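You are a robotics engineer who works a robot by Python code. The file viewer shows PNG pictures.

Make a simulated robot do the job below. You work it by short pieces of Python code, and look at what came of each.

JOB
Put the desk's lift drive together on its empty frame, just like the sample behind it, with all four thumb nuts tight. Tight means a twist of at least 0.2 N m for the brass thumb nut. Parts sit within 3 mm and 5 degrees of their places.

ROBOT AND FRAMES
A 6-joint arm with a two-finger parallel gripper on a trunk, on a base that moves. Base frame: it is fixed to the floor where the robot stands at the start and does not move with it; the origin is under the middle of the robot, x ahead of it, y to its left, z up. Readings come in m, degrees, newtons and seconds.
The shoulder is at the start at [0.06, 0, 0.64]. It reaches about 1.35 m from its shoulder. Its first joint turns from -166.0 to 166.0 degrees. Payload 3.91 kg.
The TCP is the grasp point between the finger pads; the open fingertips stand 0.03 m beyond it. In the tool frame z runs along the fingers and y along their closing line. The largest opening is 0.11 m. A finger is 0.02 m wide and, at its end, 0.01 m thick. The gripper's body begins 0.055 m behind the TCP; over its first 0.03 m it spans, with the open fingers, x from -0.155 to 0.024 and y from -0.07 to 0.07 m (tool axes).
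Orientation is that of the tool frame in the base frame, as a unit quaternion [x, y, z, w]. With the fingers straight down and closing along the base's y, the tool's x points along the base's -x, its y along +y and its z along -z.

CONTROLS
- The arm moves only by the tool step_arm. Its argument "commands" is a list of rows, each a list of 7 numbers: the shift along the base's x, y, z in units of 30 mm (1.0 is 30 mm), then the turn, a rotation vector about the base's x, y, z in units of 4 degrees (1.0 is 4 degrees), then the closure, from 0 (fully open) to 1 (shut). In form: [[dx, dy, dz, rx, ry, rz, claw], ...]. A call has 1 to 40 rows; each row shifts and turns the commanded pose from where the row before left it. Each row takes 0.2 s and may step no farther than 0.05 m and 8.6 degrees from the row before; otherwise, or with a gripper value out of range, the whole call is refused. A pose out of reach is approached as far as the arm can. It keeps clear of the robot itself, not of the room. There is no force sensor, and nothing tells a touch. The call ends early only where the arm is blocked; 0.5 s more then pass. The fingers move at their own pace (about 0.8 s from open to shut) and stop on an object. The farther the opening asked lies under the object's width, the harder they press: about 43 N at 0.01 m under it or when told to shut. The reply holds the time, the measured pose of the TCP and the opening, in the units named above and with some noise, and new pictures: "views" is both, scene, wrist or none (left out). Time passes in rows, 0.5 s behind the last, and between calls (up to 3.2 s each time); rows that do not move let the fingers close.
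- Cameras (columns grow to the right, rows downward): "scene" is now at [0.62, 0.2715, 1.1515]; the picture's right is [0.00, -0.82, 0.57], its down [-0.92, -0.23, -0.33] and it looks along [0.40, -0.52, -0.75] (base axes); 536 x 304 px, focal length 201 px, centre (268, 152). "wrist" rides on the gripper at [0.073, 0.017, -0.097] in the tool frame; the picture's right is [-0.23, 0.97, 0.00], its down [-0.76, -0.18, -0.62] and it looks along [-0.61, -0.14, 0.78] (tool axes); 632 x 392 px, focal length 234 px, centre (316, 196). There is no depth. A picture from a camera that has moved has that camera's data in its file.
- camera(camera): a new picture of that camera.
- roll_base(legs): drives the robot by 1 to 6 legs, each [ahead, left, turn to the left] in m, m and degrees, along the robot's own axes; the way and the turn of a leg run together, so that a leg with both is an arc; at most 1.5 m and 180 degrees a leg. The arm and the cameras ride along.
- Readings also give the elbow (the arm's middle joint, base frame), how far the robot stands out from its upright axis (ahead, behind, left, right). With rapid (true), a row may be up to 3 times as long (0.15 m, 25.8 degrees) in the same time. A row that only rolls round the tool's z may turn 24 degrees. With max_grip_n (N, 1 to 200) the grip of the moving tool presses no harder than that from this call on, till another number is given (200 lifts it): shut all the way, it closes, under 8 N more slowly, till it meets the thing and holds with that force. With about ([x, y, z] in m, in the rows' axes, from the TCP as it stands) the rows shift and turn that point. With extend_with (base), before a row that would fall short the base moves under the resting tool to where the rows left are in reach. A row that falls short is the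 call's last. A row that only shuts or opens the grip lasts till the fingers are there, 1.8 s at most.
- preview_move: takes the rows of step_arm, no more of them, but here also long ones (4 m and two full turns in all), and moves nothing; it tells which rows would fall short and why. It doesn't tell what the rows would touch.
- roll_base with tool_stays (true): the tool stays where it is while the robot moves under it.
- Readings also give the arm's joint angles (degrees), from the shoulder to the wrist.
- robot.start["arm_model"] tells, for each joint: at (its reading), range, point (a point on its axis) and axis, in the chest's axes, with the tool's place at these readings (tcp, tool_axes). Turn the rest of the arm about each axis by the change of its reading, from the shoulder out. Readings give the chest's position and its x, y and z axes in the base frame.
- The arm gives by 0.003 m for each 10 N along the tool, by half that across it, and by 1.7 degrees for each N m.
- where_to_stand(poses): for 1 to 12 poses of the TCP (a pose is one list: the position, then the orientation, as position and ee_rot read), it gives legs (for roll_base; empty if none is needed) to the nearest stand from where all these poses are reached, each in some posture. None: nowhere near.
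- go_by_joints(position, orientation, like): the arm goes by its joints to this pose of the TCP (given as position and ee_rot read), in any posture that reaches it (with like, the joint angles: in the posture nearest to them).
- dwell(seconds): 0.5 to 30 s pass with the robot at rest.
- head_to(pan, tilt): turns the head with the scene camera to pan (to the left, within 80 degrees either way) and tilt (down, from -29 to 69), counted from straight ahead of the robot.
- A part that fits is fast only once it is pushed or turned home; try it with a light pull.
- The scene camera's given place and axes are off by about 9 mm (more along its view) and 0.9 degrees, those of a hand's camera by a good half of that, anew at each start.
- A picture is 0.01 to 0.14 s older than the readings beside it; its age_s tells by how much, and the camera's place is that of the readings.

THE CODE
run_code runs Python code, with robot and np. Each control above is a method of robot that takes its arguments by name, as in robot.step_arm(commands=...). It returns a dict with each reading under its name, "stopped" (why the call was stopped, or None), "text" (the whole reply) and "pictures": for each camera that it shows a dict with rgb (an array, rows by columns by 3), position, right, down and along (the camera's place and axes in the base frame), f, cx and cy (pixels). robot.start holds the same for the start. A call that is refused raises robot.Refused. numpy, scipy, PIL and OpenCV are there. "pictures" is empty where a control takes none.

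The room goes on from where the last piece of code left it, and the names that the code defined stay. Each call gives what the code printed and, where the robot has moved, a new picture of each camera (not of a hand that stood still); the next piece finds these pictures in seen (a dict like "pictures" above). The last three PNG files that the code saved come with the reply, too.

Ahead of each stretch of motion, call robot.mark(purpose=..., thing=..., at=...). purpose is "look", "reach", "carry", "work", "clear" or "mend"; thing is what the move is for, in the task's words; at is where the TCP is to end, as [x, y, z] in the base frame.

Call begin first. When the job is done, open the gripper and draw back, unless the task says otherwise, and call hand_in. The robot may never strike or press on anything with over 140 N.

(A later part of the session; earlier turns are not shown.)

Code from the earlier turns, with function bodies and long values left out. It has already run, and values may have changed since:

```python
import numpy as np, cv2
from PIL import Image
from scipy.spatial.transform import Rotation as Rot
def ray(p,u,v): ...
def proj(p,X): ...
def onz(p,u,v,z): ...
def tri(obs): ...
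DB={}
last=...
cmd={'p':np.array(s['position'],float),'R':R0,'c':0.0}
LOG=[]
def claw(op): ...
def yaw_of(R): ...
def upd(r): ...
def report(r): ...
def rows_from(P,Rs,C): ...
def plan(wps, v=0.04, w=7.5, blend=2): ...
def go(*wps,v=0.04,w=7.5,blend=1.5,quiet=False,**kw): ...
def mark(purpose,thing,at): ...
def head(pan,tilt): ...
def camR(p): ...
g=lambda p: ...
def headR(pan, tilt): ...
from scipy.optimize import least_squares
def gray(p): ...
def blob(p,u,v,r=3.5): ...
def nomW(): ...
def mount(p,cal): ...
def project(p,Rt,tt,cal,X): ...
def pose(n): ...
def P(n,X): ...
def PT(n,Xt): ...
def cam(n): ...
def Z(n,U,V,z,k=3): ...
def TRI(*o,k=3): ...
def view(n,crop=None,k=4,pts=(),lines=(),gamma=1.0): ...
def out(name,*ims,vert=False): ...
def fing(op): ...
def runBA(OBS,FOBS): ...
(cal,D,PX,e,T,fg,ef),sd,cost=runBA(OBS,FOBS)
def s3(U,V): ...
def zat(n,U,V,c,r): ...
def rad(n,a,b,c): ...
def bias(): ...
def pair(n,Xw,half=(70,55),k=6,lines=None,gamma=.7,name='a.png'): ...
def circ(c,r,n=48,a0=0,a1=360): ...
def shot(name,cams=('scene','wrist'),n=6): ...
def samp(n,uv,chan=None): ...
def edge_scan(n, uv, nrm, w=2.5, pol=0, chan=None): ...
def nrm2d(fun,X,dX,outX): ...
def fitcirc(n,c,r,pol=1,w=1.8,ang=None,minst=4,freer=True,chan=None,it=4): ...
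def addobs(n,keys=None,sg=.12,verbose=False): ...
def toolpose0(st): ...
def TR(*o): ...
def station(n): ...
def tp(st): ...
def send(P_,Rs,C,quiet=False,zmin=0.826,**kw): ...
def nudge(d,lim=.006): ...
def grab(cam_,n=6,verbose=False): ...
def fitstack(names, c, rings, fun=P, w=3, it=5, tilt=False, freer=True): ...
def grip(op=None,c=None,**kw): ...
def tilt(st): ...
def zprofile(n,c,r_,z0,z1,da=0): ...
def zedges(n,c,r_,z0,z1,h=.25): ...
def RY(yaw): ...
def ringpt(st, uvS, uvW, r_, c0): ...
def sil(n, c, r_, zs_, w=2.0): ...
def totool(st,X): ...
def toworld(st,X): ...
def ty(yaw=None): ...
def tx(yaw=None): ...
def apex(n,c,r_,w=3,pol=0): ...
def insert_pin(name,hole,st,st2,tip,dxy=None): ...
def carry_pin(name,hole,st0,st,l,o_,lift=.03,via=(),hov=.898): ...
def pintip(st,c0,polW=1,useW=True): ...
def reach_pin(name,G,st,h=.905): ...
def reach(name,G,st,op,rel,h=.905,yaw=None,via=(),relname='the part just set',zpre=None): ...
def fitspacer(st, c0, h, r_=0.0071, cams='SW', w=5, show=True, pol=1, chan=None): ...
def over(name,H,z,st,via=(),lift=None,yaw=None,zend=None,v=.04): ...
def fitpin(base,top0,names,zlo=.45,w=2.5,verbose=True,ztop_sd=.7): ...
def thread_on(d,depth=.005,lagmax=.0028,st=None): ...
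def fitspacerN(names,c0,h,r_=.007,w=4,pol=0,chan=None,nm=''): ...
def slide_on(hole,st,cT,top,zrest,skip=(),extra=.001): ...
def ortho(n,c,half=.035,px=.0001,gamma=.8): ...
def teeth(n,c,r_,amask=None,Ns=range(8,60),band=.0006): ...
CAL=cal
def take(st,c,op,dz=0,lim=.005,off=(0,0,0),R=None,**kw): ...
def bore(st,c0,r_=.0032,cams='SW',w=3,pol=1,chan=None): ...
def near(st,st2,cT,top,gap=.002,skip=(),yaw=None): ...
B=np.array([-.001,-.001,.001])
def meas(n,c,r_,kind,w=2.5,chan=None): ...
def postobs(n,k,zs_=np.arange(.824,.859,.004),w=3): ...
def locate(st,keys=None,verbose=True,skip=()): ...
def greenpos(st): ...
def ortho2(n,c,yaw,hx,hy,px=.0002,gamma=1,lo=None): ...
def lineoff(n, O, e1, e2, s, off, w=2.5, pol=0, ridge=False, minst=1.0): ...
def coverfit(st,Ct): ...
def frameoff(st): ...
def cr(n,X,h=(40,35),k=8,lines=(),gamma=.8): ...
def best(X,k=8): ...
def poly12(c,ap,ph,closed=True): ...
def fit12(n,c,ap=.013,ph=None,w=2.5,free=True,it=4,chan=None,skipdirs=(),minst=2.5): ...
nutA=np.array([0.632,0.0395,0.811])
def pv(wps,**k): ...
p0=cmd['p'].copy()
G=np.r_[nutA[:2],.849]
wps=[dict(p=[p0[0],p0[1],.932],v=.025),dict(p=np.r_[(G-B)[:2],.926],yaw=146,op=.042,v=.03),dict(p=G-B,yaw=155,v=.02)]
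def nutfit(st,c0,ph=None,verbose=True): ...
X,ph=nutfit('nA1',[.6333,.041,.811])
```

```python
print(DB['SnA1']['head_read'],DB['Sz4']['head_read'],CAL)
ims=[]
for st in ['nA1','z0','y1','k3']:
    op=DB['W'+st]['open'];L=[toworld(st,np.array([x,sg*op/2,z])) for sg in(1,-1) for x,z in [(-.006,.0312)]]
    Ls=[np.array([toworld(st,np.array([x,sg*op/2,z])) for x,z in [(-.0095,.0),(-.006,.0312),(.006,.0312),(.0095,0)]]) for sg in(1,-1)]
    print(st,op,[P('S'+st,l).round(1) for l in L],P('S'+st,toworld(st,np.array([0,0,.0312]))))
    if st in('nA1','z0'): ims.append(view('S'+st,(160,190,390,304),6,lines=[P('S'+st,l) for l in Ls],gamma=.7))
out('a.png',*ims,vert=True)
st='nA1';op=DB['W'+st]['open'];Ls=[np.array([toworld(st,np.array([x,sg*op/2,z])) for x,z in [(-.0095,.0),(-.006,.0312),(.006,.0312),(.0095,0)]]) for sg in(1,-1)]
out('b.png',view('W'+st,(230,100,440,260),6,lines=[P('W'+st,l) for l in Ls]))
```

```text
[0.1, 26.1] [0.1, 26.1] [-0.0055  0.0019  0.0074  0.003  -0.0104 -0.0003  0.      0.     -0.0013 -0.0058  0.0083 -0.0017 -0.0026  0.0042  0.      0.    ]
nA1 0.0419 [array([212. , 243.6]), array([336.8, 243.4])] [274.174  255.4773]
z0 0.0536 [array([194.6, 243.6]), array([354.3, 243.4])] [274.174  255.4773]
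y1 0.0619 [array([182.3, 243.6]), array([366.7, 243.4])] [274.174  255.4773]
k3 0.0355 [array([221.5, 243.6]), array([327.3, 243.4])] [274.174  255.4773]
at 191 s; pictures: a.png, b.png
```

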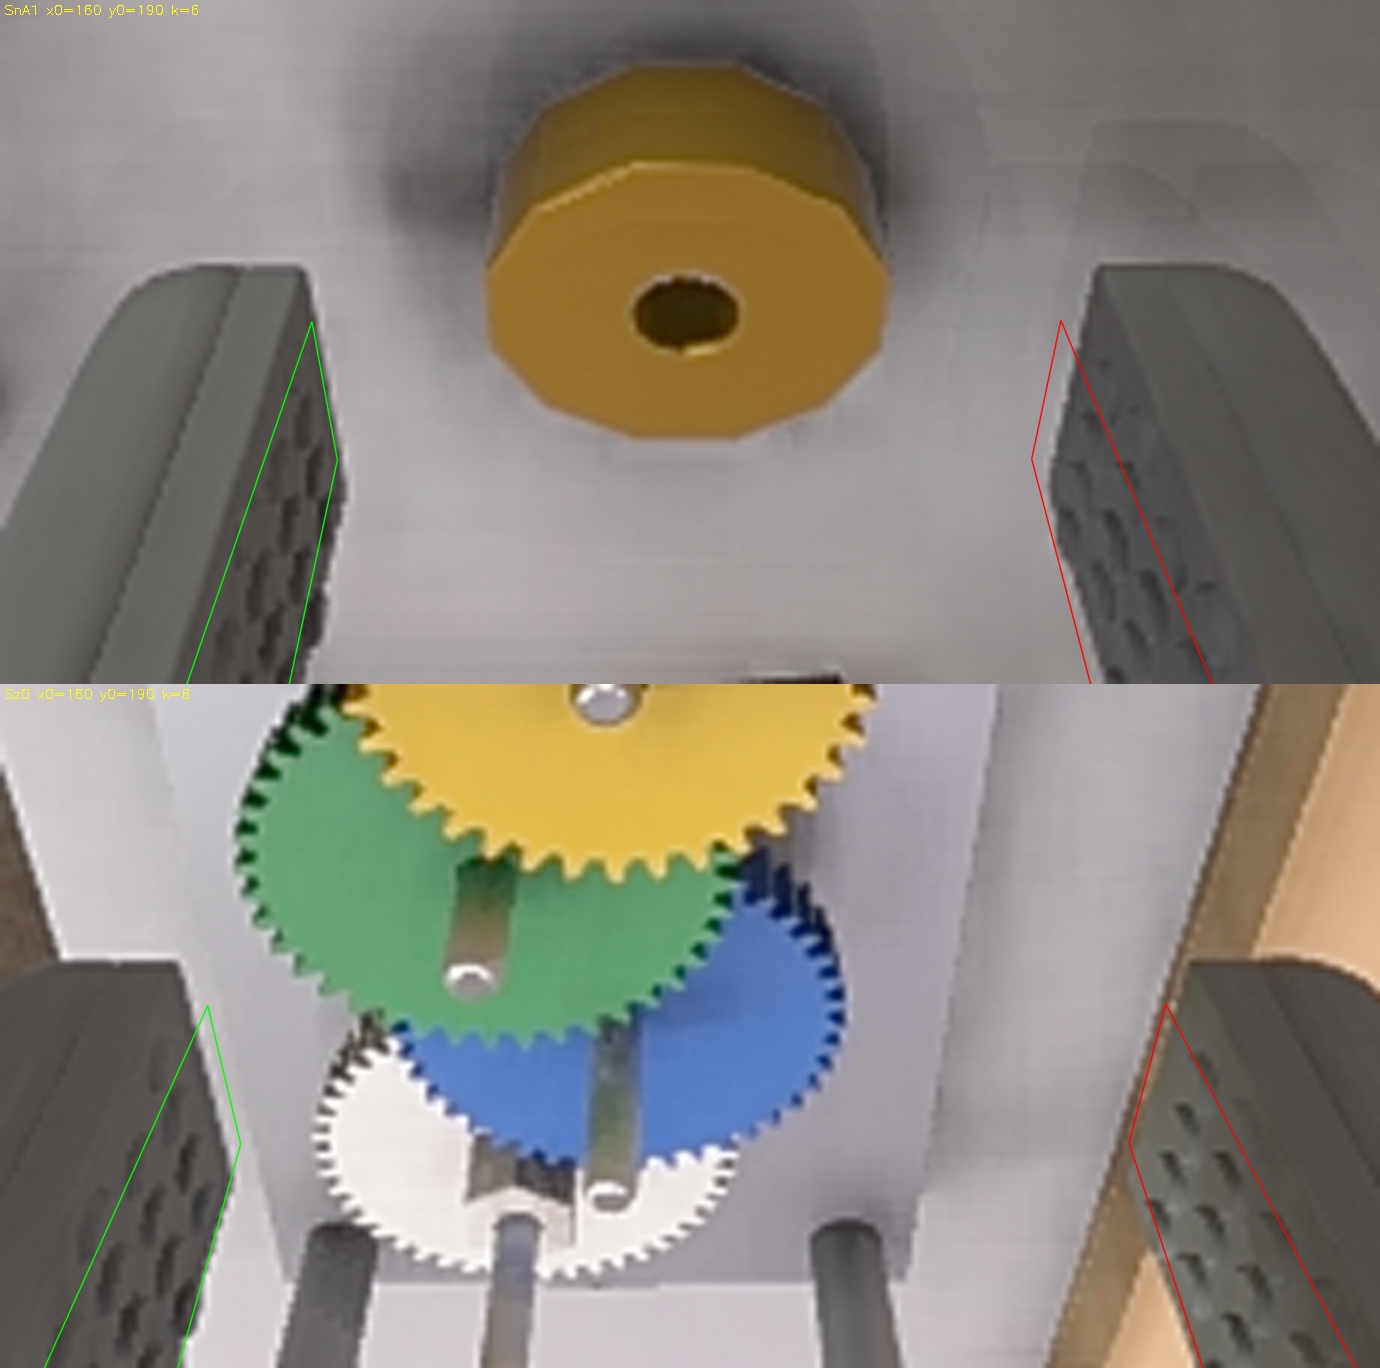

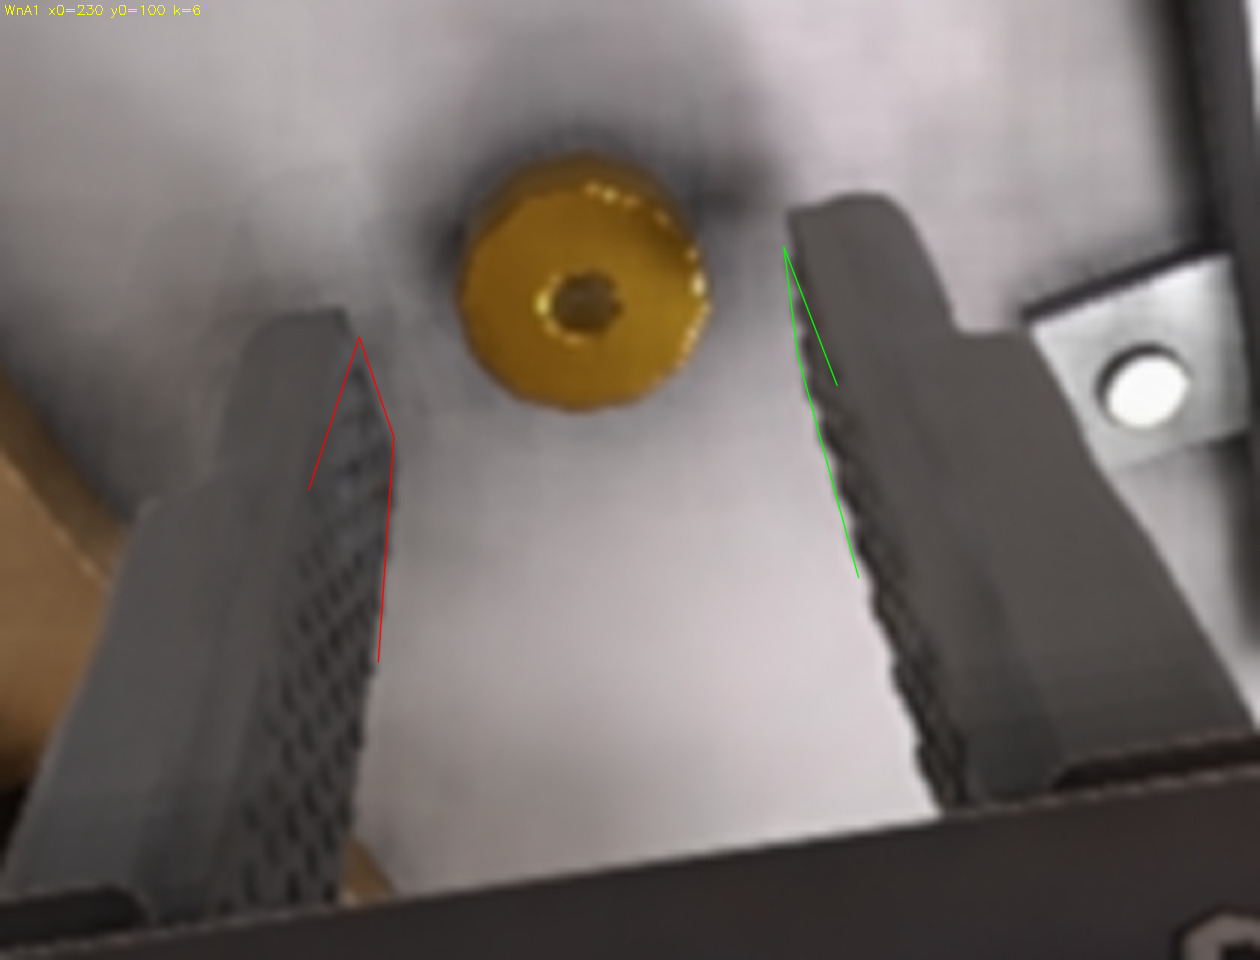

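```python
rows=[]
for st in ['p1','b1','f1','g1','k3','y1','z0','z1','nA1']:
    op=DB['W'+st]['open'];ims=[]
    for sg in(1,-1):
        X=toworld(st,np.array([-.01,sg*op/2,.0312]));u,v=P('S'+st,X)
        ims.append(view('S'+st,(round(u)-14,round(v)-8,round(u)+14,round(v)+8),8,pts=[np.array([[u,v]])],gamma=.7))
    rows.append(np.concatenate(ims,1));print(st,op,DB['S'+st]['head_read'])
Image.fromarray(np.concatenate([np.concatenate(rows[i:i+3],1) for i in (0,3,6)],0)).save('a.png')
```

```text
p1 0.0202 [0.1, 26.1]
b1 0.0294 [0.1, 26.1]
f1 0.0319 [0.1, 26.1]
g1 0.0739 [0.1, 26.1]
k3 0.0355 [0.1, 26.1]
y1 0.0619 [0.1, 26.1]
z0 0.0536 [0.1, 26.1]
z1 0.0302 [0.1, 26.1]
nA1 0.0419 [0.1, 26.1]
at 191 s; pictures: a.png
```

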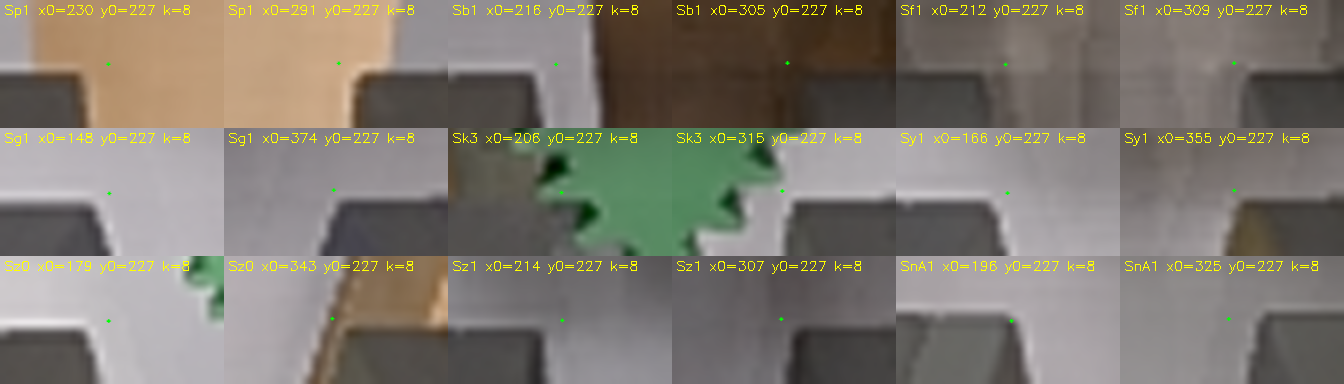

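```python
for st in ['y1','z0','z1','z2','z3','z4','z5','z6','nA1']:
    S,W=DB['S'+st],DB['W'+st];Rm,tm,_,_=mount(W,np.zeros(16));Rt=camR(W)@Rm.T;Rs_,ts_,_,_=mount(S,np.zeros(16))
    Rq=Rot.from_quat(S['q']).as_matrix()
    print(st,Rot.from_matrix((Rt@Rs_).T@camR(S)).as_rotvec(degrees=True).round(2),Rot.from_matrix((Rq@Rs_).T@camR(S)).as_rotvec(degrees=True).round(2),((Rt.T@(S['position']-W['position'])+tm-ts_)*1e3).round(1))
print({k:v for k,v in LOG[-1][2].items() if k not in('pictures',)})
r=robot.camera(camera='scene');print({k:v for k,v in r.items() if k!='pictures'})
out('a.png',*[view('S'+st,(215,190,335,304),4,gamma=.6) for st in ['z2','z4','z6']])
out('b.png',view('SnA1',k=2.5,gamma=.6))
```

```text
y1 [ 0.05 -0.06 -0.15] [-0.11  0.05 -0.12] [ 0.5 -0.1  0.3]
z0 [0.04 0.02 0.02] [-0.02 -0.08 -0.05] [ 0.8 -0.9 -0.6]
z1 [-0.04 -0.   -0.06] [-0.01  0.13 -0.13] [-0.6 -0.6 -0.4]
z2 [ 0.01 -0.1  -0.02] [0.03 0.09 0.02] [-0.1 -0.3 -0.1]
z3 [ 0.09 -0.   -0.02] [0.03 0.07 0.01] [0.1 0.1 0.1]
z4 [-0.05 -0.01 -0.04] [ 0.03  0.02 -0.01] [-0.6 -0.8 -0.1]
z5 [ 0.03  0.07 -0.  ] [-0.06 -0.15  0.06] [ 0.  -1.4 -0.5]
z6 [0.03 0.07 0.  ] [0.1  0.04 0.01] [ 0.  -1.4 -0.5]
nA1 [ 0.06 -0.06  0.  ] [ 0.02  0.01 -0.08] [-0.1  1.5 -0.9]
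{'stopped': None, 'text': "time_s: 191.1\nposition: [0.6325, 0.0414, 0.849]\nee_rot: [0.976, -0.217, 0.003, 0.003]\nopening: 0.0419\njoint angles: [-4.2, 0.3, 0.0, 113.3, -0.5, 66.0, -150.6]\nelbow: [0.1103, 0.0025, 1.2346]\njoints allow a turn about the tool's z of: [320.0, -20.0]\nrobot x, y, heading: [-0.002, -0.0008, 0.1]\nstands out: [0.717, 0.305, 0.305, 0.305]\nchest position: [0.0614, 0.0001, 0.6399]\nchest axes: [[1.0, 0.0, -0.003], [0.0, 1.0, -0.0002], [0.003, 0.0002, 1.0]]\nhead pan, tilt: [0.1, 26.1]", 'time_s': 191.1, 'position': [0.6325, 0.0414, 0.849], 'ee_rot': [0.976, -0.217, 0.003, 0.003], 'opening': 0.0419, 'joint angles': [-4.2, 0.3, 0.0, 113.3, -0.5, 66.0, -150.6], 'elbow': [0.1103, 0.0025, 1.2346], "joints allow a turn about the tool's z of": [320.0, -20.0], 'robot x, y, heading': [-0.002, -0.0008, 0.1], 'stands out': [0.717, 0.305, 0.305, 0.305], 'chest position': [0.0614, 0.0001, 0.6399], 'chest axes': [[1.0, 0.0, -0.003], [0.0, 1.0, -0.0002], [0.003, 0.0002, 1.0]], 'head pan, tilt': [0.1, 26.1]}
{'stopped': None, 'text': 'taken', 'taken': ''}
at 191 s; pictures: a.png, b.png
```

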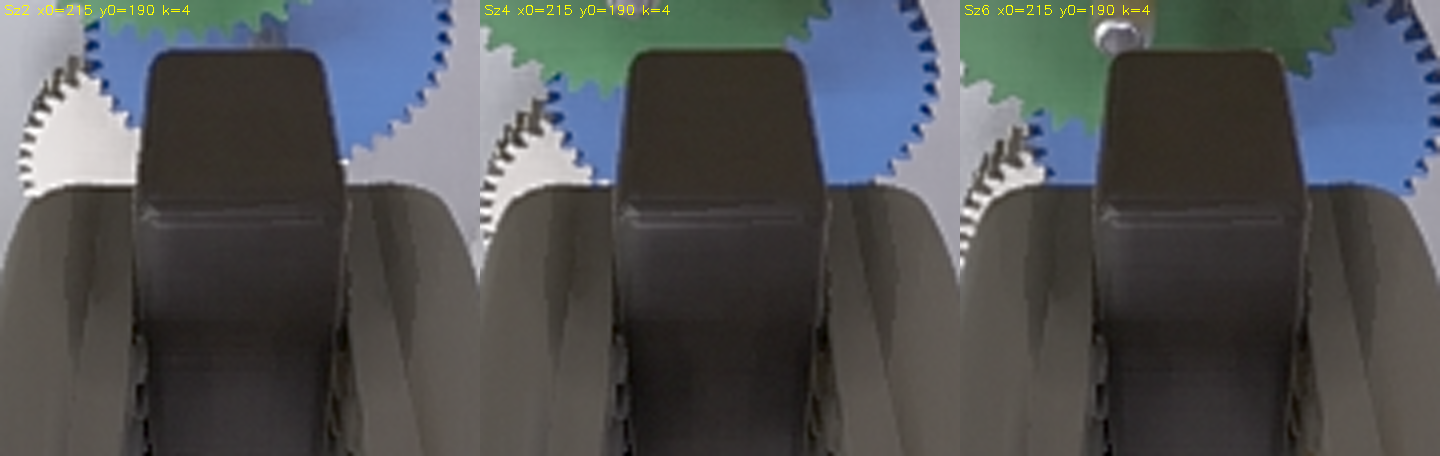

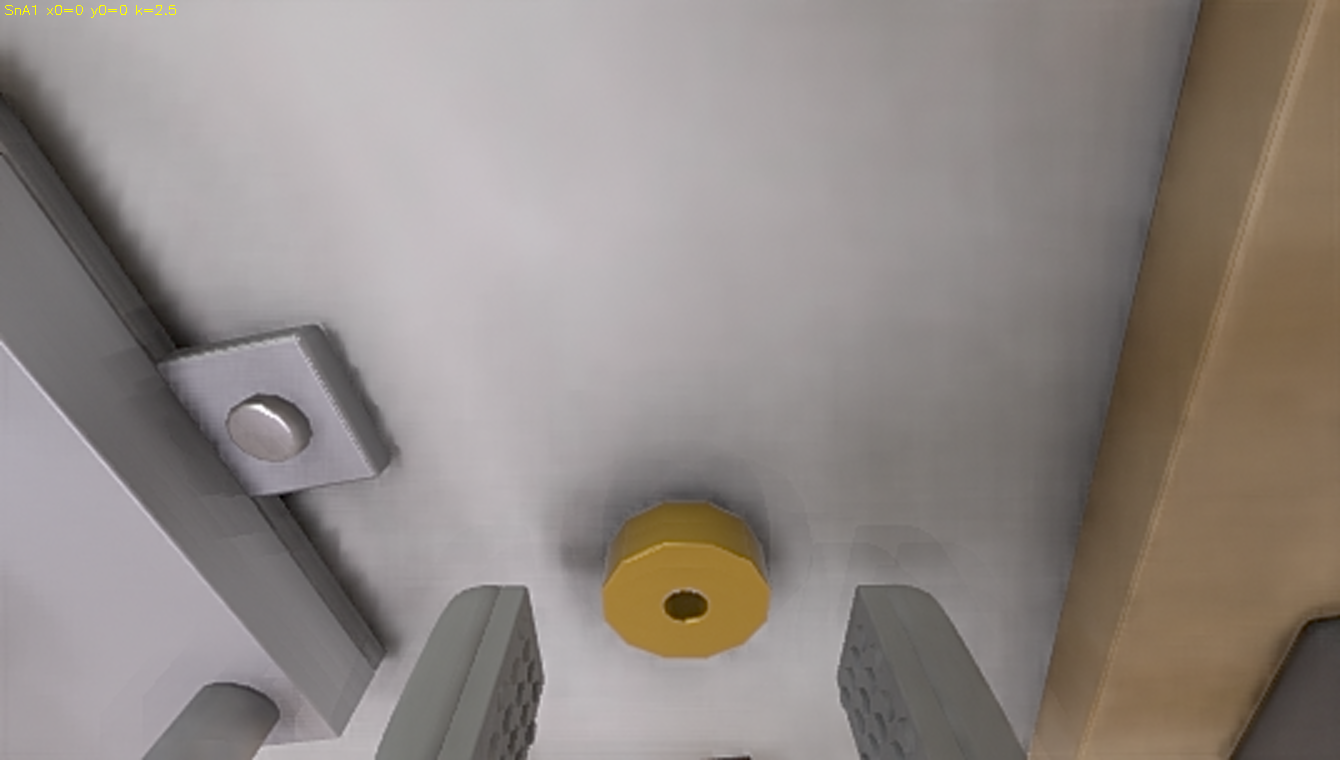

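```python
def fingeredges(st,prof,w=5):
    n='S'+st;op=DB['W'+st]['open'];O=[]
    for sg in(1,-1):
        X=np.array([[-.01,sg*(op/2+t),z] for t,z in prof]);T=np.gradient(X,axis=0);T/=np.linalg.norm(T,axis=1,keepdims=True)
        E=np.array([-.01,sg*(op/2+.004),.02]);E=X-E
        uv,nn=nrm2d(lambda X:P(n,toworld_(st,X)),X,T,np.c_[0*T[:,0],T[:,2],-T[:,1]]*np.sign((np.c_[0*T[:,0],T[:,2],-T[:,1]]*E).sum(1))[:,None])
        q,s=edge_scan(n,uv,nn,w,0);O.append((X,uv,nn,q,s,sg))
    return O
def toworld_(st,X): R,t=tp(st);return np.asarray(X)@R.T+t
def backx(st,q):
    R,t=tp(st);o,d=ray(cam('S'+st),*q);o=R.T@(o-t);d=R.T@d;return o+d*(-.01-o[0])/d[0]
prof=[(.003,.0307),(.004,.0307),(.005,.0307),(.006,.0306),(.0075,.0300),(.009,.0285),(.0097,.027),(.0100,.025),(.0102,.023),(.0104,.021),(.0106,.019),(.0108,.017),(.011,.015),(.0112,.013)]
for it in range(3):
    acc=[]
    for st in ['y1','z0','p1','g1']:
        for X,uv,nn,q,s,sg in fingeredges(st,prof,4 if it==0 else 2.5):
            B_=np.array([backx(st,qq) for qq in q]);a=np.c_[sg*B_[:,1]-DB['W'+st]['open']/2,B_[:,2]];a[s<3]=np.nan;acc.append(a)
    prof=[tuple(x) for x in np.nanmedian(acc,0)]
print((np.array(prof)*1e3).round(1).tolist())
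def headfix(st,apply=True,verbose=True):
    p=DB['S'+st];p.setdefault('c0',(p['cx'],p['cy']));p['cx'],p['cy']=p['c0'];tot=np.zeros(2);sv=None
    for w in (5,3,2):
        O=fingeredges(st,prof,w);A=[];b=[]
        for X,uv,nn,q,s,sg in O:
            ok=s>2;dy=(P('S'+st,toworld_(st,X+[0,sg*1e-3,0]))-uv)
            A.append(np.c_[nn,(dy*nn).sum(1)][ok]);b.append(((q-uv)*nn).sum(1)[ok])
        A=np.concatenate(A);b=np.concatenate(b);s_=least_squares(lambda x:np.r_[A@x-b,x[2]*.3],np.zeros(3),loss='cauchy',f_scale=.4);tot+=s_.x[:2];p['cx'],p['cy']=p['c0'][0]+tot[0],p['c0'][1]+tot[1]
    if verbose: print('headfix',st,tot.round(2),'dop',s_.x[2].round(2),'n',(np.abs(s_.fun[:-1])<.4).sum(),len(b))
    if not apply: p['cx'],p['cy']=p['c0']
    return tot
for st in ['b1','f1','k3','z0','z1','z4','z6']: headfix(st,False)
headfix('nA1')
X,ph=nutfit('nA1',[.6333,.041,.811])
O=fingeredges('nA1',prof,2);out('a.png',view('SnA1',(130,190,420,304),5,pts=[o[1] for o in O],lines=[P('SnA1',poly12(X,.0125,ph))],gamma=.7))
```

```text
[[3.0, 30.8], [4.0, 30.8], [5.1, 30.9], [6.2, 30.9], [7.8, 30.4], [9.4, 28.9], [9.8, 27.1], [9.9, 24.9], [9.9, 22.8], [9.9, 20.7], [10.0, 18.7], [9.9, 16.6], [10.4, 14.7], [10.3, 12.7]]
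headfix b1 [-0.45  0.03] dop 0.32 n 21 28
headfix f1 [-0.68 -0.17] dop 0.35 n 22 28
headfix k3 [-0.72  0.14] dop 0.21 n 23 28
headfix z0 [-0.43  0.01] dop 0.04 n 20 28
headfix z1 [-0.71  0.01] dop 0.4 n 22 28
headfix z4 [-0.62  0.1 ] dop 0.47 n 16 22
headfix z6 [-0.74  0.08] dop 0.08 n 14 20
headfix nA1 [ 2.57 -1.84] dop 0.17 n 23 28
S12 [0.634  0.0396 0.811 ] 12.72 ph 4.4 57 Sbore (array([0.6343, 0.0395, 0.811 ]), np.float64(3.33)) Wbore [0.6327 0.0399 0.811 ] 3.31 0.1 
 X [0.6331 0.0399 0.8117] [[-0.4, -0.0], [-0.3, 0.1]] tool mm [ 1.36  0.92 37.11]
at 191 s; pictures: a.png
```

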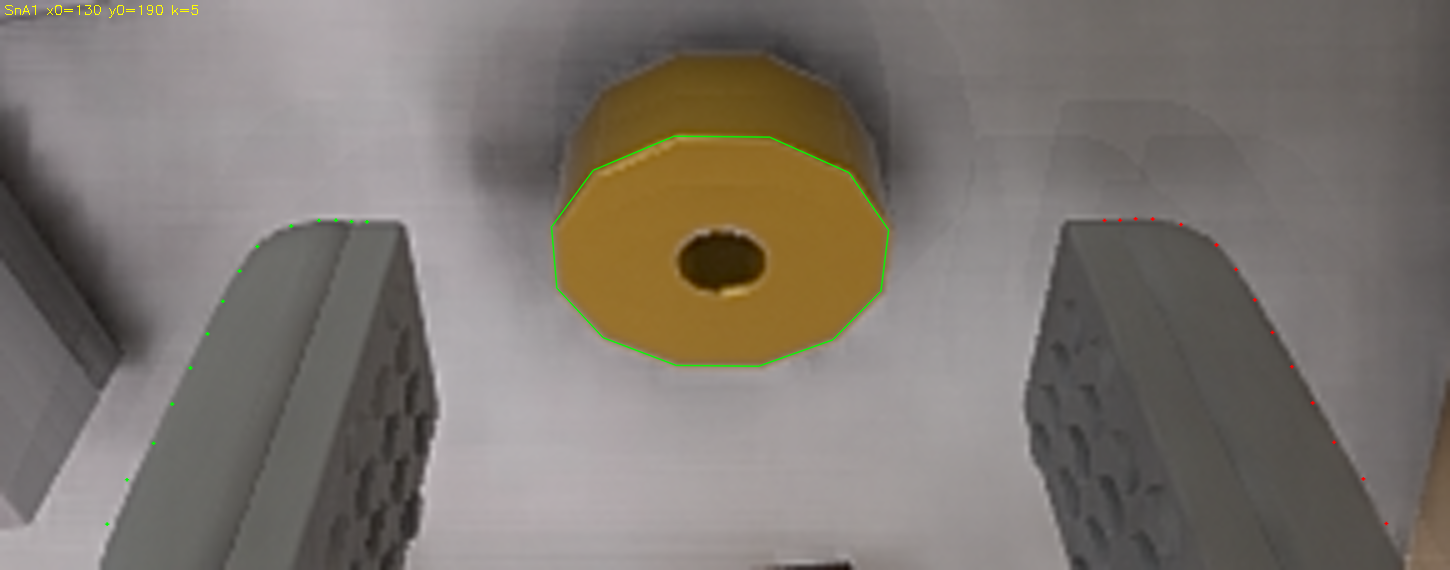

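```python
def zaxis(st): z=tp(st)[0][:,2];return np.degrees(z[:2]).round(2)
def takenut(st,X,ph,ztool=.0222,ask=.019):
    R,t=tp(st);d=X-(t+R@[0,0,ztool]);assert -.022<d[2]<-.005,d
    y=yaw_of(Rot.from_matrix(R));dy=(ph-y+15)%30-15;print('move mm',(d*1e3).round(1),'dyaw',round(dy,1))
    p0=cmd['p'].copy();p1=nudge(d,.008);Ra=cmd['R'];R1=Rot.from_euler('z',dy,degrees=True)*Ra;Rh=Rot.from_euler('z',dy*.6,degrees=True)*Ra
    P_=[p0+d*[.7,.7,.3],p0+d*[1,1,.7],p1,p1,p1];C=[cmd['c'],claw(.038),claw(.034),claw(.028),claw(ask)]
    send(P_,[Rh]+[R1]*4,C);assert .022<last['opening']<.027,last['opening']
mark('reach','thumb nut',[X[0],X[1],X[2]+.0222])
takenut('nA1',X,ph)
shot('nA2');headfix('nA2');X2,ph2=nutfit('nA2',toworld('nA2',np.array([0,0,.0222])));print(zaxis('nA2'),yaw_of(Rot.from_matrix(tp('nA2')[0])))
pair('nA2',X2,lines=[poly12(X2,.0125,ph2),circ(X2,.0033)])
```

```text
move mm [  0.9  -1.5 -14.9] dyaw -0.6
t 192.9 pos [0.6338, 0.0397, 0.834] err mm [-0.1  0.7  0.9] rot err [0.03 0.06 0.07] yaw 154.5 open 0.0235 J [-3.9, 0.9, 0.0, 114.2, 0.0, 64.4, -150.6] stopped None
wrist [0.015 0.015 0.078 0.008 0.013 0.012 0.   ] [1, 3, 4, 5, 6] [[0.6914, -0.007, 0.9311], [0.6914, -0.007, 0.9311]]
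headfix nA2 [ 2.97 -1.18] dop 0.25 n 7 17
S12 [0.6323 0.0402 0.8121] 12.43 ph 25.0 32 Sbore (array([0.6325, 0.0401, 0.8121]), np.float64(3.26)) Wbore [0.6331 0.0395 0.8121] 3.3 0.14 
 X [0.6329 0.0398 0.8116] [[-0.5, -0.0], [-0.3, 0.1]] tool mm [-0.82  0.28 22.67]
[ 0.24 -0.03] 154.49586590114293
at 193 s; pictures: scene, wrist, a.png
```

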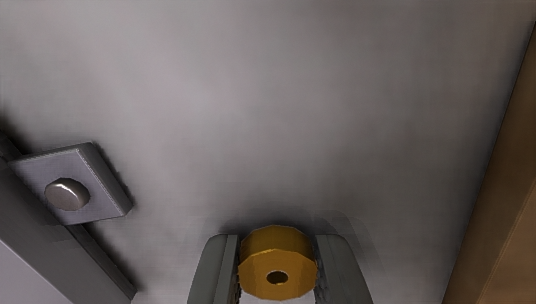

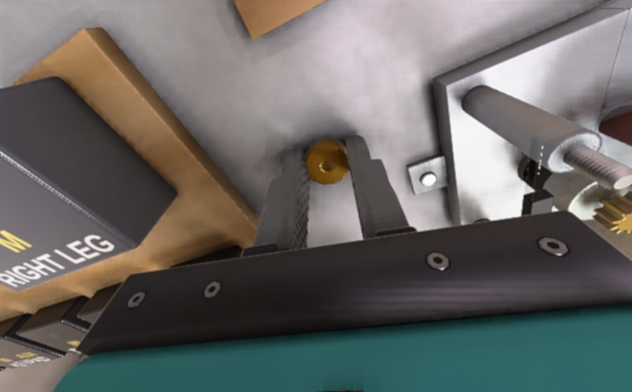

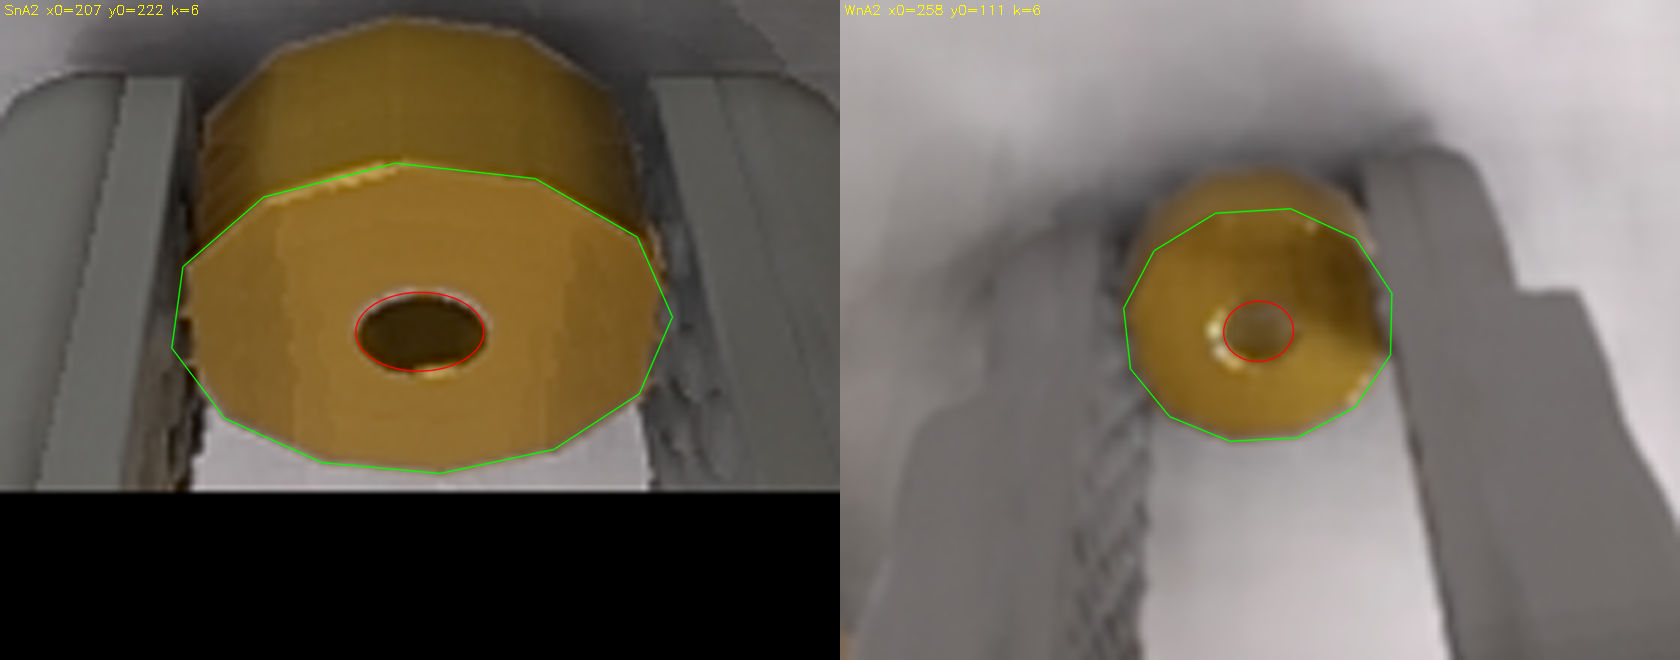

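```python
HFIX=np.array([2.57,-1.84])
def usefix(st):
    p=DB['S'+st];p.setdefault('c0',(p['cx'],p['cy']));p['cx'],p['cy']=p['c0'][0]+HFIX[0],p['c0'][1]+HFIX[1]
def shot2(st,check=True):
    shot(st)
    if check: headfix(st,False)
    usefix(st)
usefix('nA2');X2,ph2=nutfit('nA2',toworld('nA2',np.array([0,0,.0222])));nT=totool('nA2',X2)
def yawfor(p,J7): return -J7+np.degrees(np.arctan2(p[1],p[0]-.06))
H=PX['postBL'];zh=.880+.0347+.016
mark('carry','thumb nut',[H[0],H[1],.9147]);p0=cmd['p'].copy()
go(dict(p=p0+[0,0,.012],v=.012),dict(p=[p0[0],p0[1],.928],v=.03),dict(p=[H[0],H[1],zh],yaw=yawfor(H,-165),v=.025))
shot2('nA3');print(zaxis('nA3'));locate('nA3');print(zaxis('nA3'))
X3,ph3=nutfit('nA3',toworld('nA3',nT))
top=np.r_[H[:2],.880]
pair('nA3',top,lines=[circ(top,.002),circ(top-[0,0,.014],.006),circ(np.r_[H[:2],.8145],.006),poly12(X3,.0125,ph3)])
```

```text
S12 [0.6327 0.0402 0.8121] 12.48 ph 22.8 31 Sbore (array([0.6329, 0.04  , 0.8121]), np.float64(3.27)) Wbore [0.6331 0.0395 0.8121] 3.3 0.14 
 X [0.633  0.0398 0.8118] [[-0.8, -0.1], [-0.4, 0.1]] tool mm [-0.74  0.2  22.52]
t 195.3 pos [0.6194, -0.0359, 0.9325] err mm [-1.  -0.1  1.8] rot err [-0.43  0.02  0.02] yaw 161.4 open 0.0235 J [3.7, -3.0, 0.0, 107.7, -0.4, 74.8, -165.0] stopped None
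headfix nA3 [ 2.56 -1.75] dop 0.39 n 17 20
[ 0.28 -0.42]
locate nA3 shift [ 0.28 -0.26 -0.5   0.62 -0.27  1.06] {'SpostBL': [1.0, 0.0], 'WpostBR': [-0.2, 0.1]} {'WBL': 0.3, 'WFR': 0.24} pos [ 0.6197 -0.0363  0.933 ] bias [-0.6 -0.4  2.3]
[ 0.29 -0.39]
S12 [ 0.6193 -0.0362  0.9105] 12.66 ph 2.2 38 Sbore (array([ 0.6195, -0.0362,  0.9105]), np.float64(3.29)) Wbore [ 0.619  -0.0366  0.9105] 3.27 0.17 
 X [ 0.6191 -0.0364  0.9105] [[-0.9, -0.1], [-0.5, 0.1]] tool mm [-0.73  0.19 22.45]
at 195 s; pictures: scene, wrist, a.png
```

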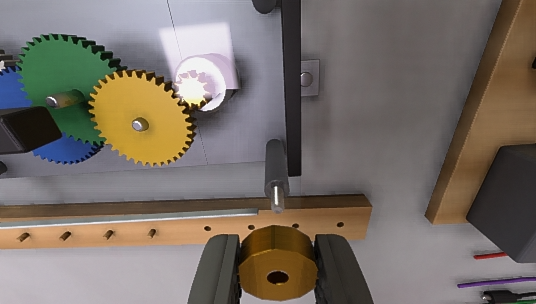

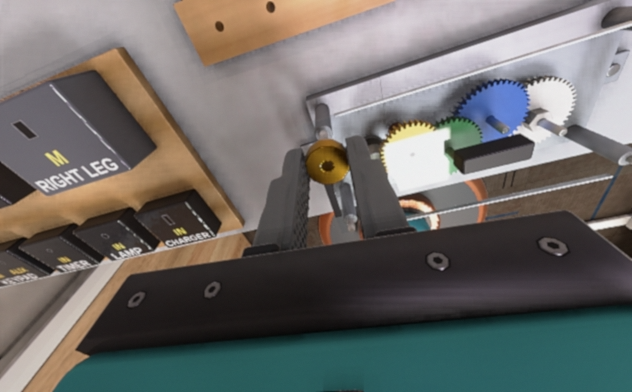

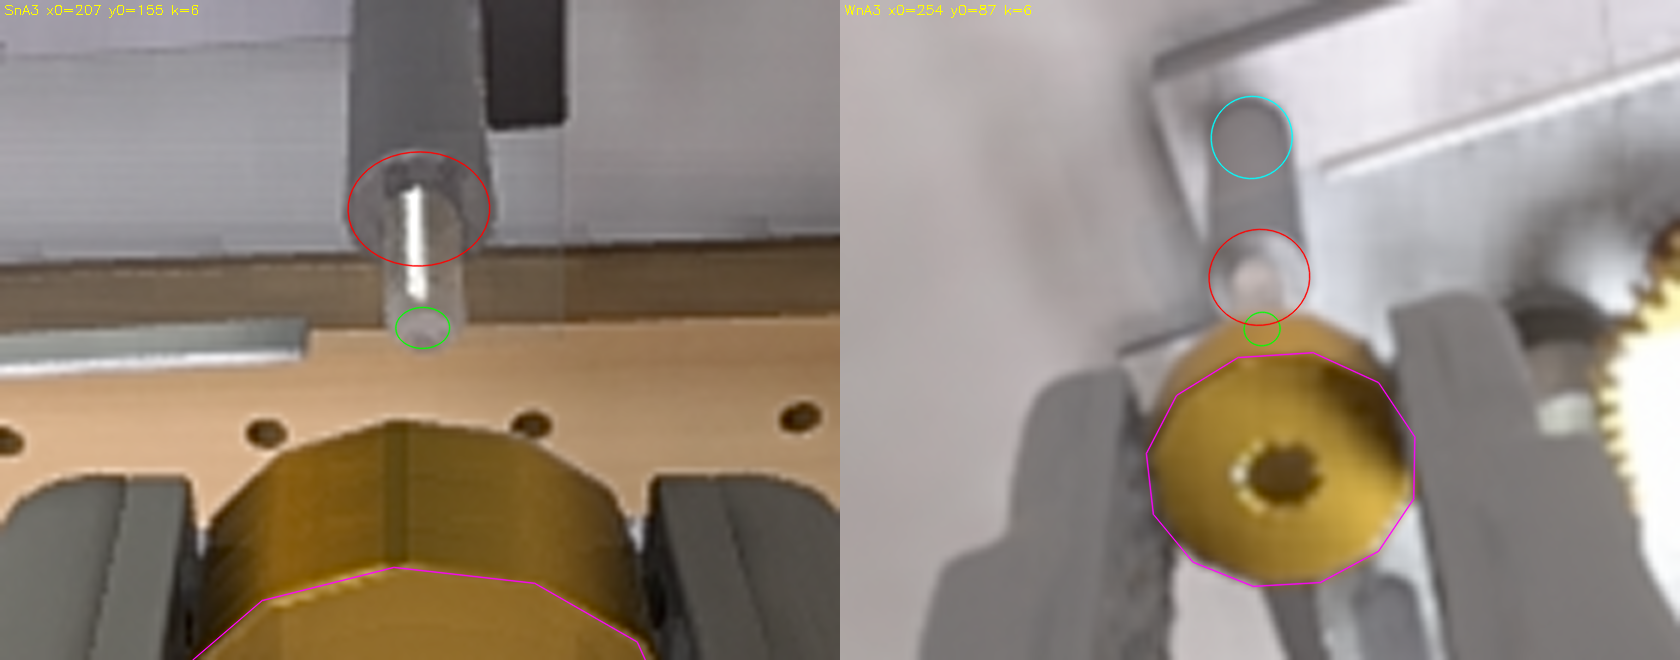

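```python
nB=nT+[0,-.0001,.012]
d=top-toworld('nA3',nB);print(d*1e3)
p0=cmd['p'].copy();p1=nudge(d)
go(dict(p=p1+[0,0,.004],v=.008),dict(p=p1+[0,0,-.003],v=.003),blend=1)
shot2('nA4');locate('nA4');print(zaxis('nA4'))
X4,ph4=nutfit('nA4',toworld('nA4',nT));print('nut bottom - stud top',(toworld('nA4',totool('nA4',X4)+[0,0,.012])-top)*1e3)
pair('nA4',top,lines=[circ(top,.002),circ(top-[0,0,.014],.006),circ(np.r_[H[:2],.8145],.006),poly12(X4,.0125,ph4)])
```

```text
[  1.1888   0.5358 -18.4535]
t 196.7 pos [0.6204, -0.0361, 0.9111] err mm [-1.2 -0.8  1.9] rot err [-0.43  0.02  0.02] yaw 161.4 open 0.0235 J [3.5, -2.4, 0.0, 109.5, -0.5, 72.4, -164.8] stopped None
wrist [0.036 0.056 0.007 0.035 0.014 0.161 0.   ] [2, 3, 4, 6] [[0.6826, -0.0731, 1.008], [0.6826, -0.0731, 1.008]]
headfix nA4 [ 3.35 -1.9 ] dop 0.18 n 14 19
locate nA4 shift [ 0.47 -0.3  -0.4  -0.09 -0.36  0.64] {'SpostBL': [0.9, -0.0], 'WpostFL': [0.1, -0.3]} {'WBL': 0.19, 'WFR': 0.07} pos [ 0.6207 -0.0355  0.9105] bias [-0.9 -0.2  1.3]
[ 0.28 -0.44]
S12 [ 0.62   -0.0353  0.888 ] 12.55 ph 2.0 40 Sbore (array([ 0.6202, -0.0354,  0.888 ]), np.float64(3.28)) Wbore [ 0.6202 -0.0359  0.888 ] 3.14 0.15 
 X [ 0.6202 -0.0356  0.8878] [[-0.8, -0.1], [-0.4, 0.1]] tool mm [-0.59  0.14 22.69]
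nut bottom - stud top [-0.115   0.1121 -4.1573]
at 197 s; pictures: scene, wrist, a.png
```

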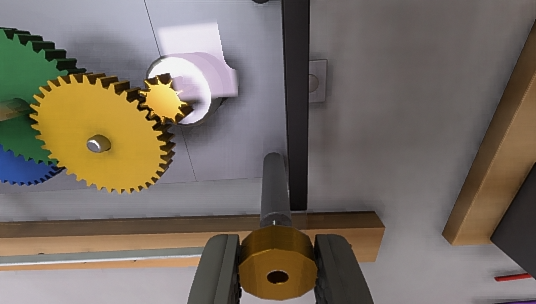

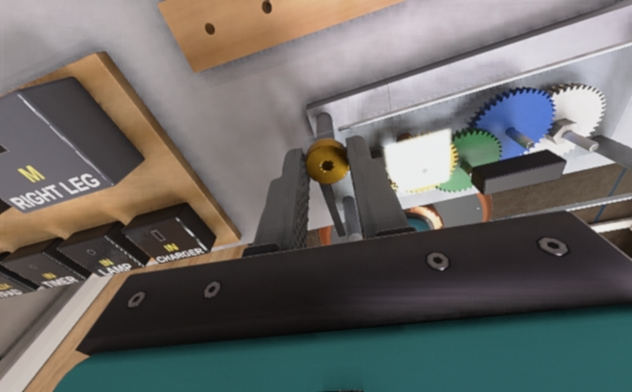

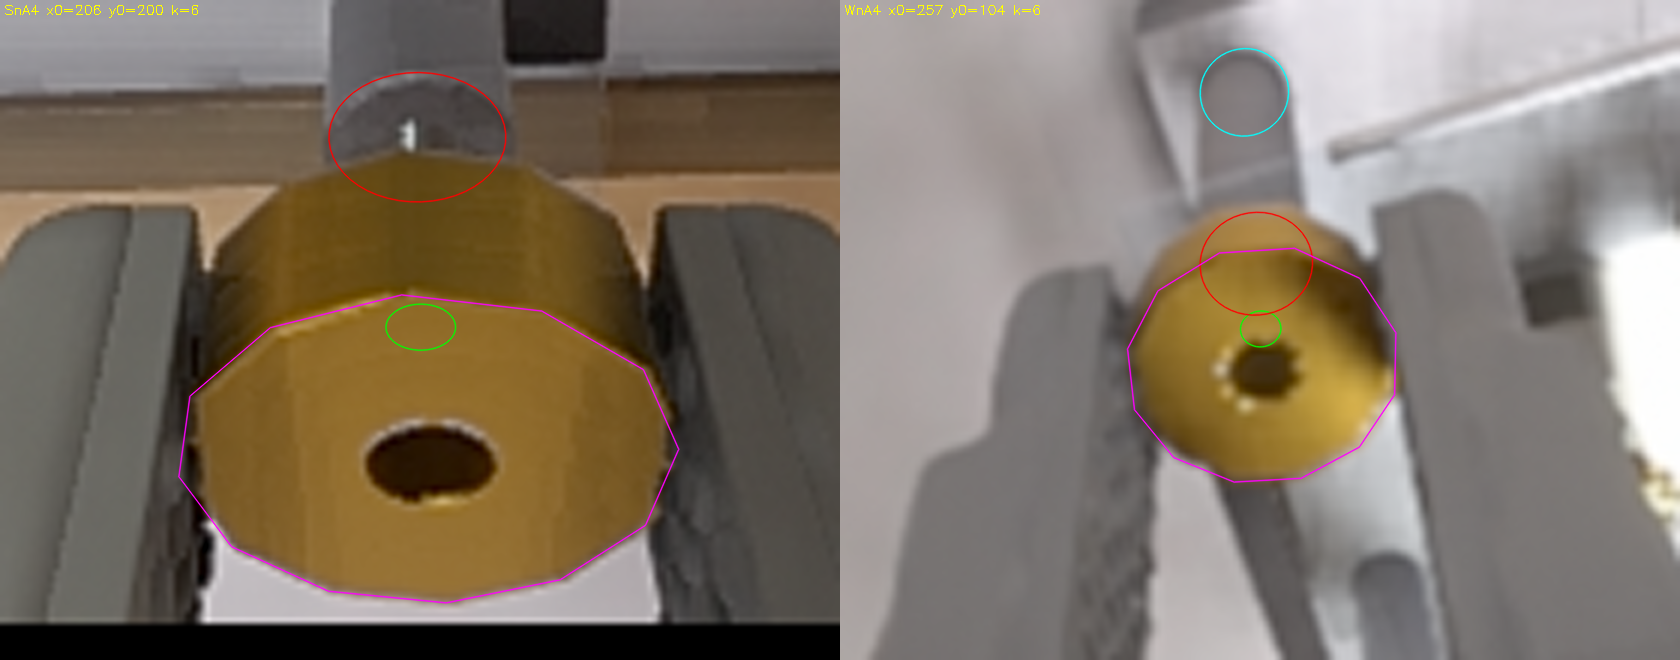

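```python
go(dict(p=nudge([0,0,-.003]),v=.002),blend=1)
shot2('nA5');locate('nA5');print(zaxis('nA5'))
X5,ph5=nutfit('nA5',toworld('nA5',nT));print('nut bottom - stud top',(toworld('nA5',totool('nA5',X5)+[0,0,.012])-top)*1e3)
out('a.png',*[view('S'+s,(215,170,335,304),5,gamma=.7) for s in ['nA4','nA5']])
```

```text
t 197.4 pos [0.6204, -0.0361, 0.9111] err mm [-1.2 -0.8  4.9] rot err [-0.43  0.02  0.02] yaw 161.4 open 0.0235 J [3.5, -2.4, 0.0, 109.5, -0.4, 72.4, -164.8] stopped None
headfix nA5 [ 2.62 -1.81] dop 0.41 n 16 21
locate nA5 shift [ 0.5  -0.24 -0.44 -0.07 -0.37  0.61] {'SpostBL': [1.0, -0.0], 'WpostFL': [0.1, -0.3]} {'WBL': 0.2, 'WFR': 0.07} pos [ 0.6207 -0.0355  0.9105] bias [-0.8 -0.2  4.3]
[ 0.32 -0.41]
S12 [ 0.6201 -0.0353  0.888 ] 12.54 ph 2.6 40 Sbore (array([ 0.6203, -0.0354,  0.888 ]), np.float64(3.28)) Wbore [ 0.6203 -0.0358  0.888 ] 3.14 0.13 
 X [ 0.6203 -0.0356  0.8878] [[-0.7, -0.1], [-0.4, 0.1]] tool mm [-0.58  0.11 22.68]
nut bottom - stud top [-0.0316  0.1572 -4.1845]
at 197 s; pictures: scene, wrist, a.png
```

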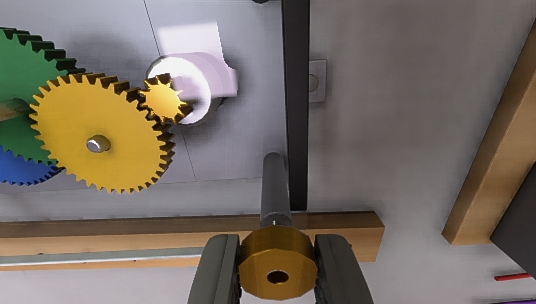

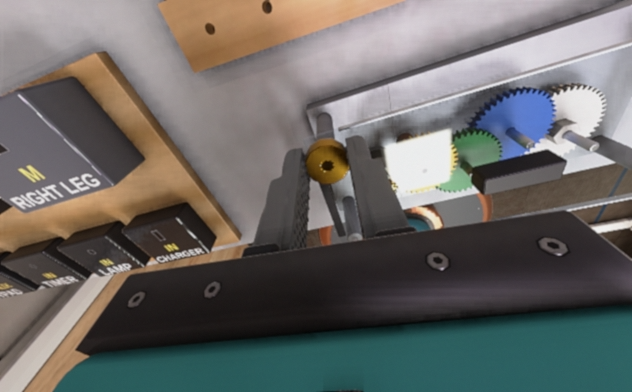

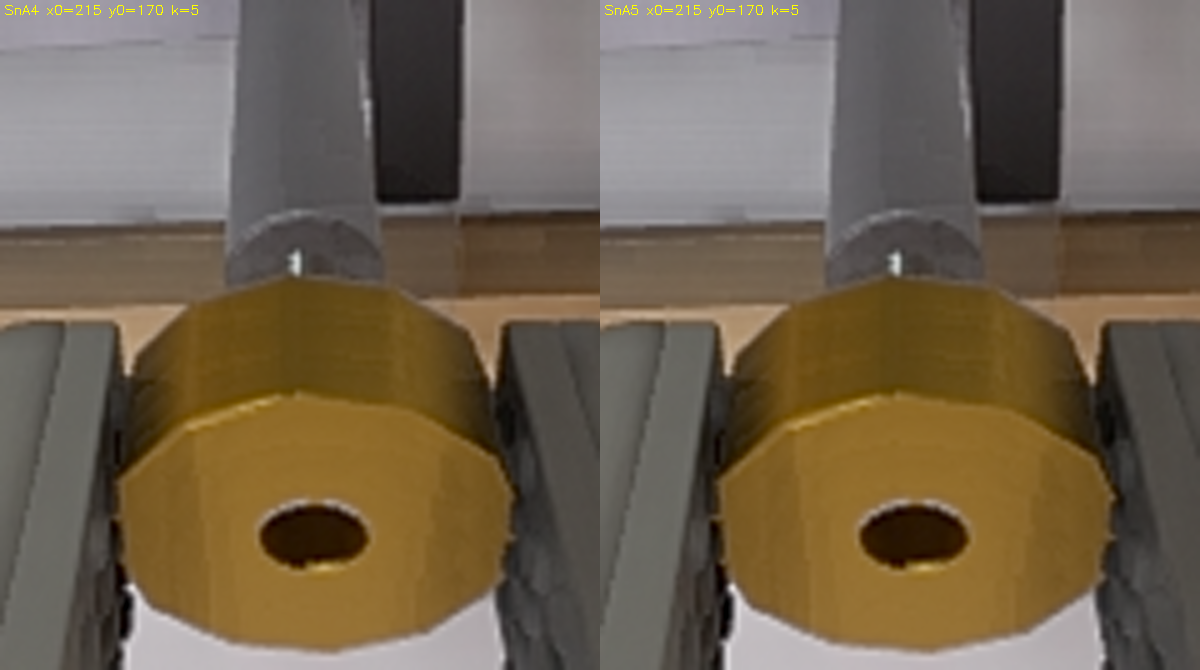

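```python
def steps(deg,first=(10,18),lastp=(16,8),mx=23.8):
    a=abs(deg);mid=a-sum(first)-sum(lastp)
    if mid<=0: n=int(np.ceil(a/12));return [deg/n]*n
    n=int(np.ceil(mid/mx));return [np.sign(deg)*s for s in [*first,*[mid/n]*n,*lastp]]
def rollrows(deg,R=None,**k):
    R=cmd['R'] if R is None else R
    return [R*Rot.from_euler('z',a,degrees=True) for a in np.cumsum(steps(deg,**k))]
def roll(deg,c=None,quiet=False,**k):
    Rs=rollrows(deg,**k);return send([cmd['p'].copy()]*len(Rs),Rs,[cmd['c'] if c is None else c]*len(Rs),quiet=quiet)
mark('work','thumb nut',[H[0],H[1],.909])
roll(315,first=(6,8,10,12,15,18))
shot2('nA6');locate('nA6');print(zaxis('nA6'))
X6,ph6=nutfit('nA6',toworld('nA6',nT));print('nut top',X6,'phase in tool',(ph5-yaw_of(Rot.from_matrix(tp('nA5')[0])))%30,(ph6-yaw_of(Rot.from_matrix(tp('nA6')[0])))%30)
out('a.png',*[view('S'+s,(215,170,335,304),5,gamma=.7) for s in ['nA5','nA6']])
```

```text
t 201.5 pos [0.6217, -0.0359, 0.909] err mm [ 0.1 -0.6  2.8] rot err [-0.07 -0.11  0.26] yaw -153.4 open 0.0236 J [3.6, -2.3, 0.0, 109.6, -0.2, 72.2, 150.0] stopped None
headfix nA6 [ 4.81 -0.83] dop 0.38 n 18 24
locate nA6 shift [-0.25 -0.62 -0.26 -0.04  0.66 -0.2 ] {'SpostFL': [0.1, -0.2], 'SpostBL': [0.2, -0.4], 'WpostBL': [-0.1, 0.0]} {'SFL': -0.1, 'SBL': -0.47, 'WBL': -0.22} pos [ 0.6206 -0.0356  0.9093] bias [-0.9 -0.3  3.1]
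[ 0.31 -0.18]
S12 [ 0.6206 -0.0349  0.8868] 12.69 ph 18.3 30 Sbore (array([ 0.6207, -0.0349,  0.8868]), np.float64(3.31)) Wbore [ 0.6201 -0.0361  0.8868] 3.33 0.15 
 X [ 0.6201 -0.0357  0.8872] [[-1.4, -0.1], [-0.7, 0.2]] tool mm [-0.52 -0.33 22.14]
nut top [ 0.6201 -0.0357  0.8872] phase in tool 21.177057612526482 21.88462207175573
at 202 s; pictures: scene, wrist, a.png
```

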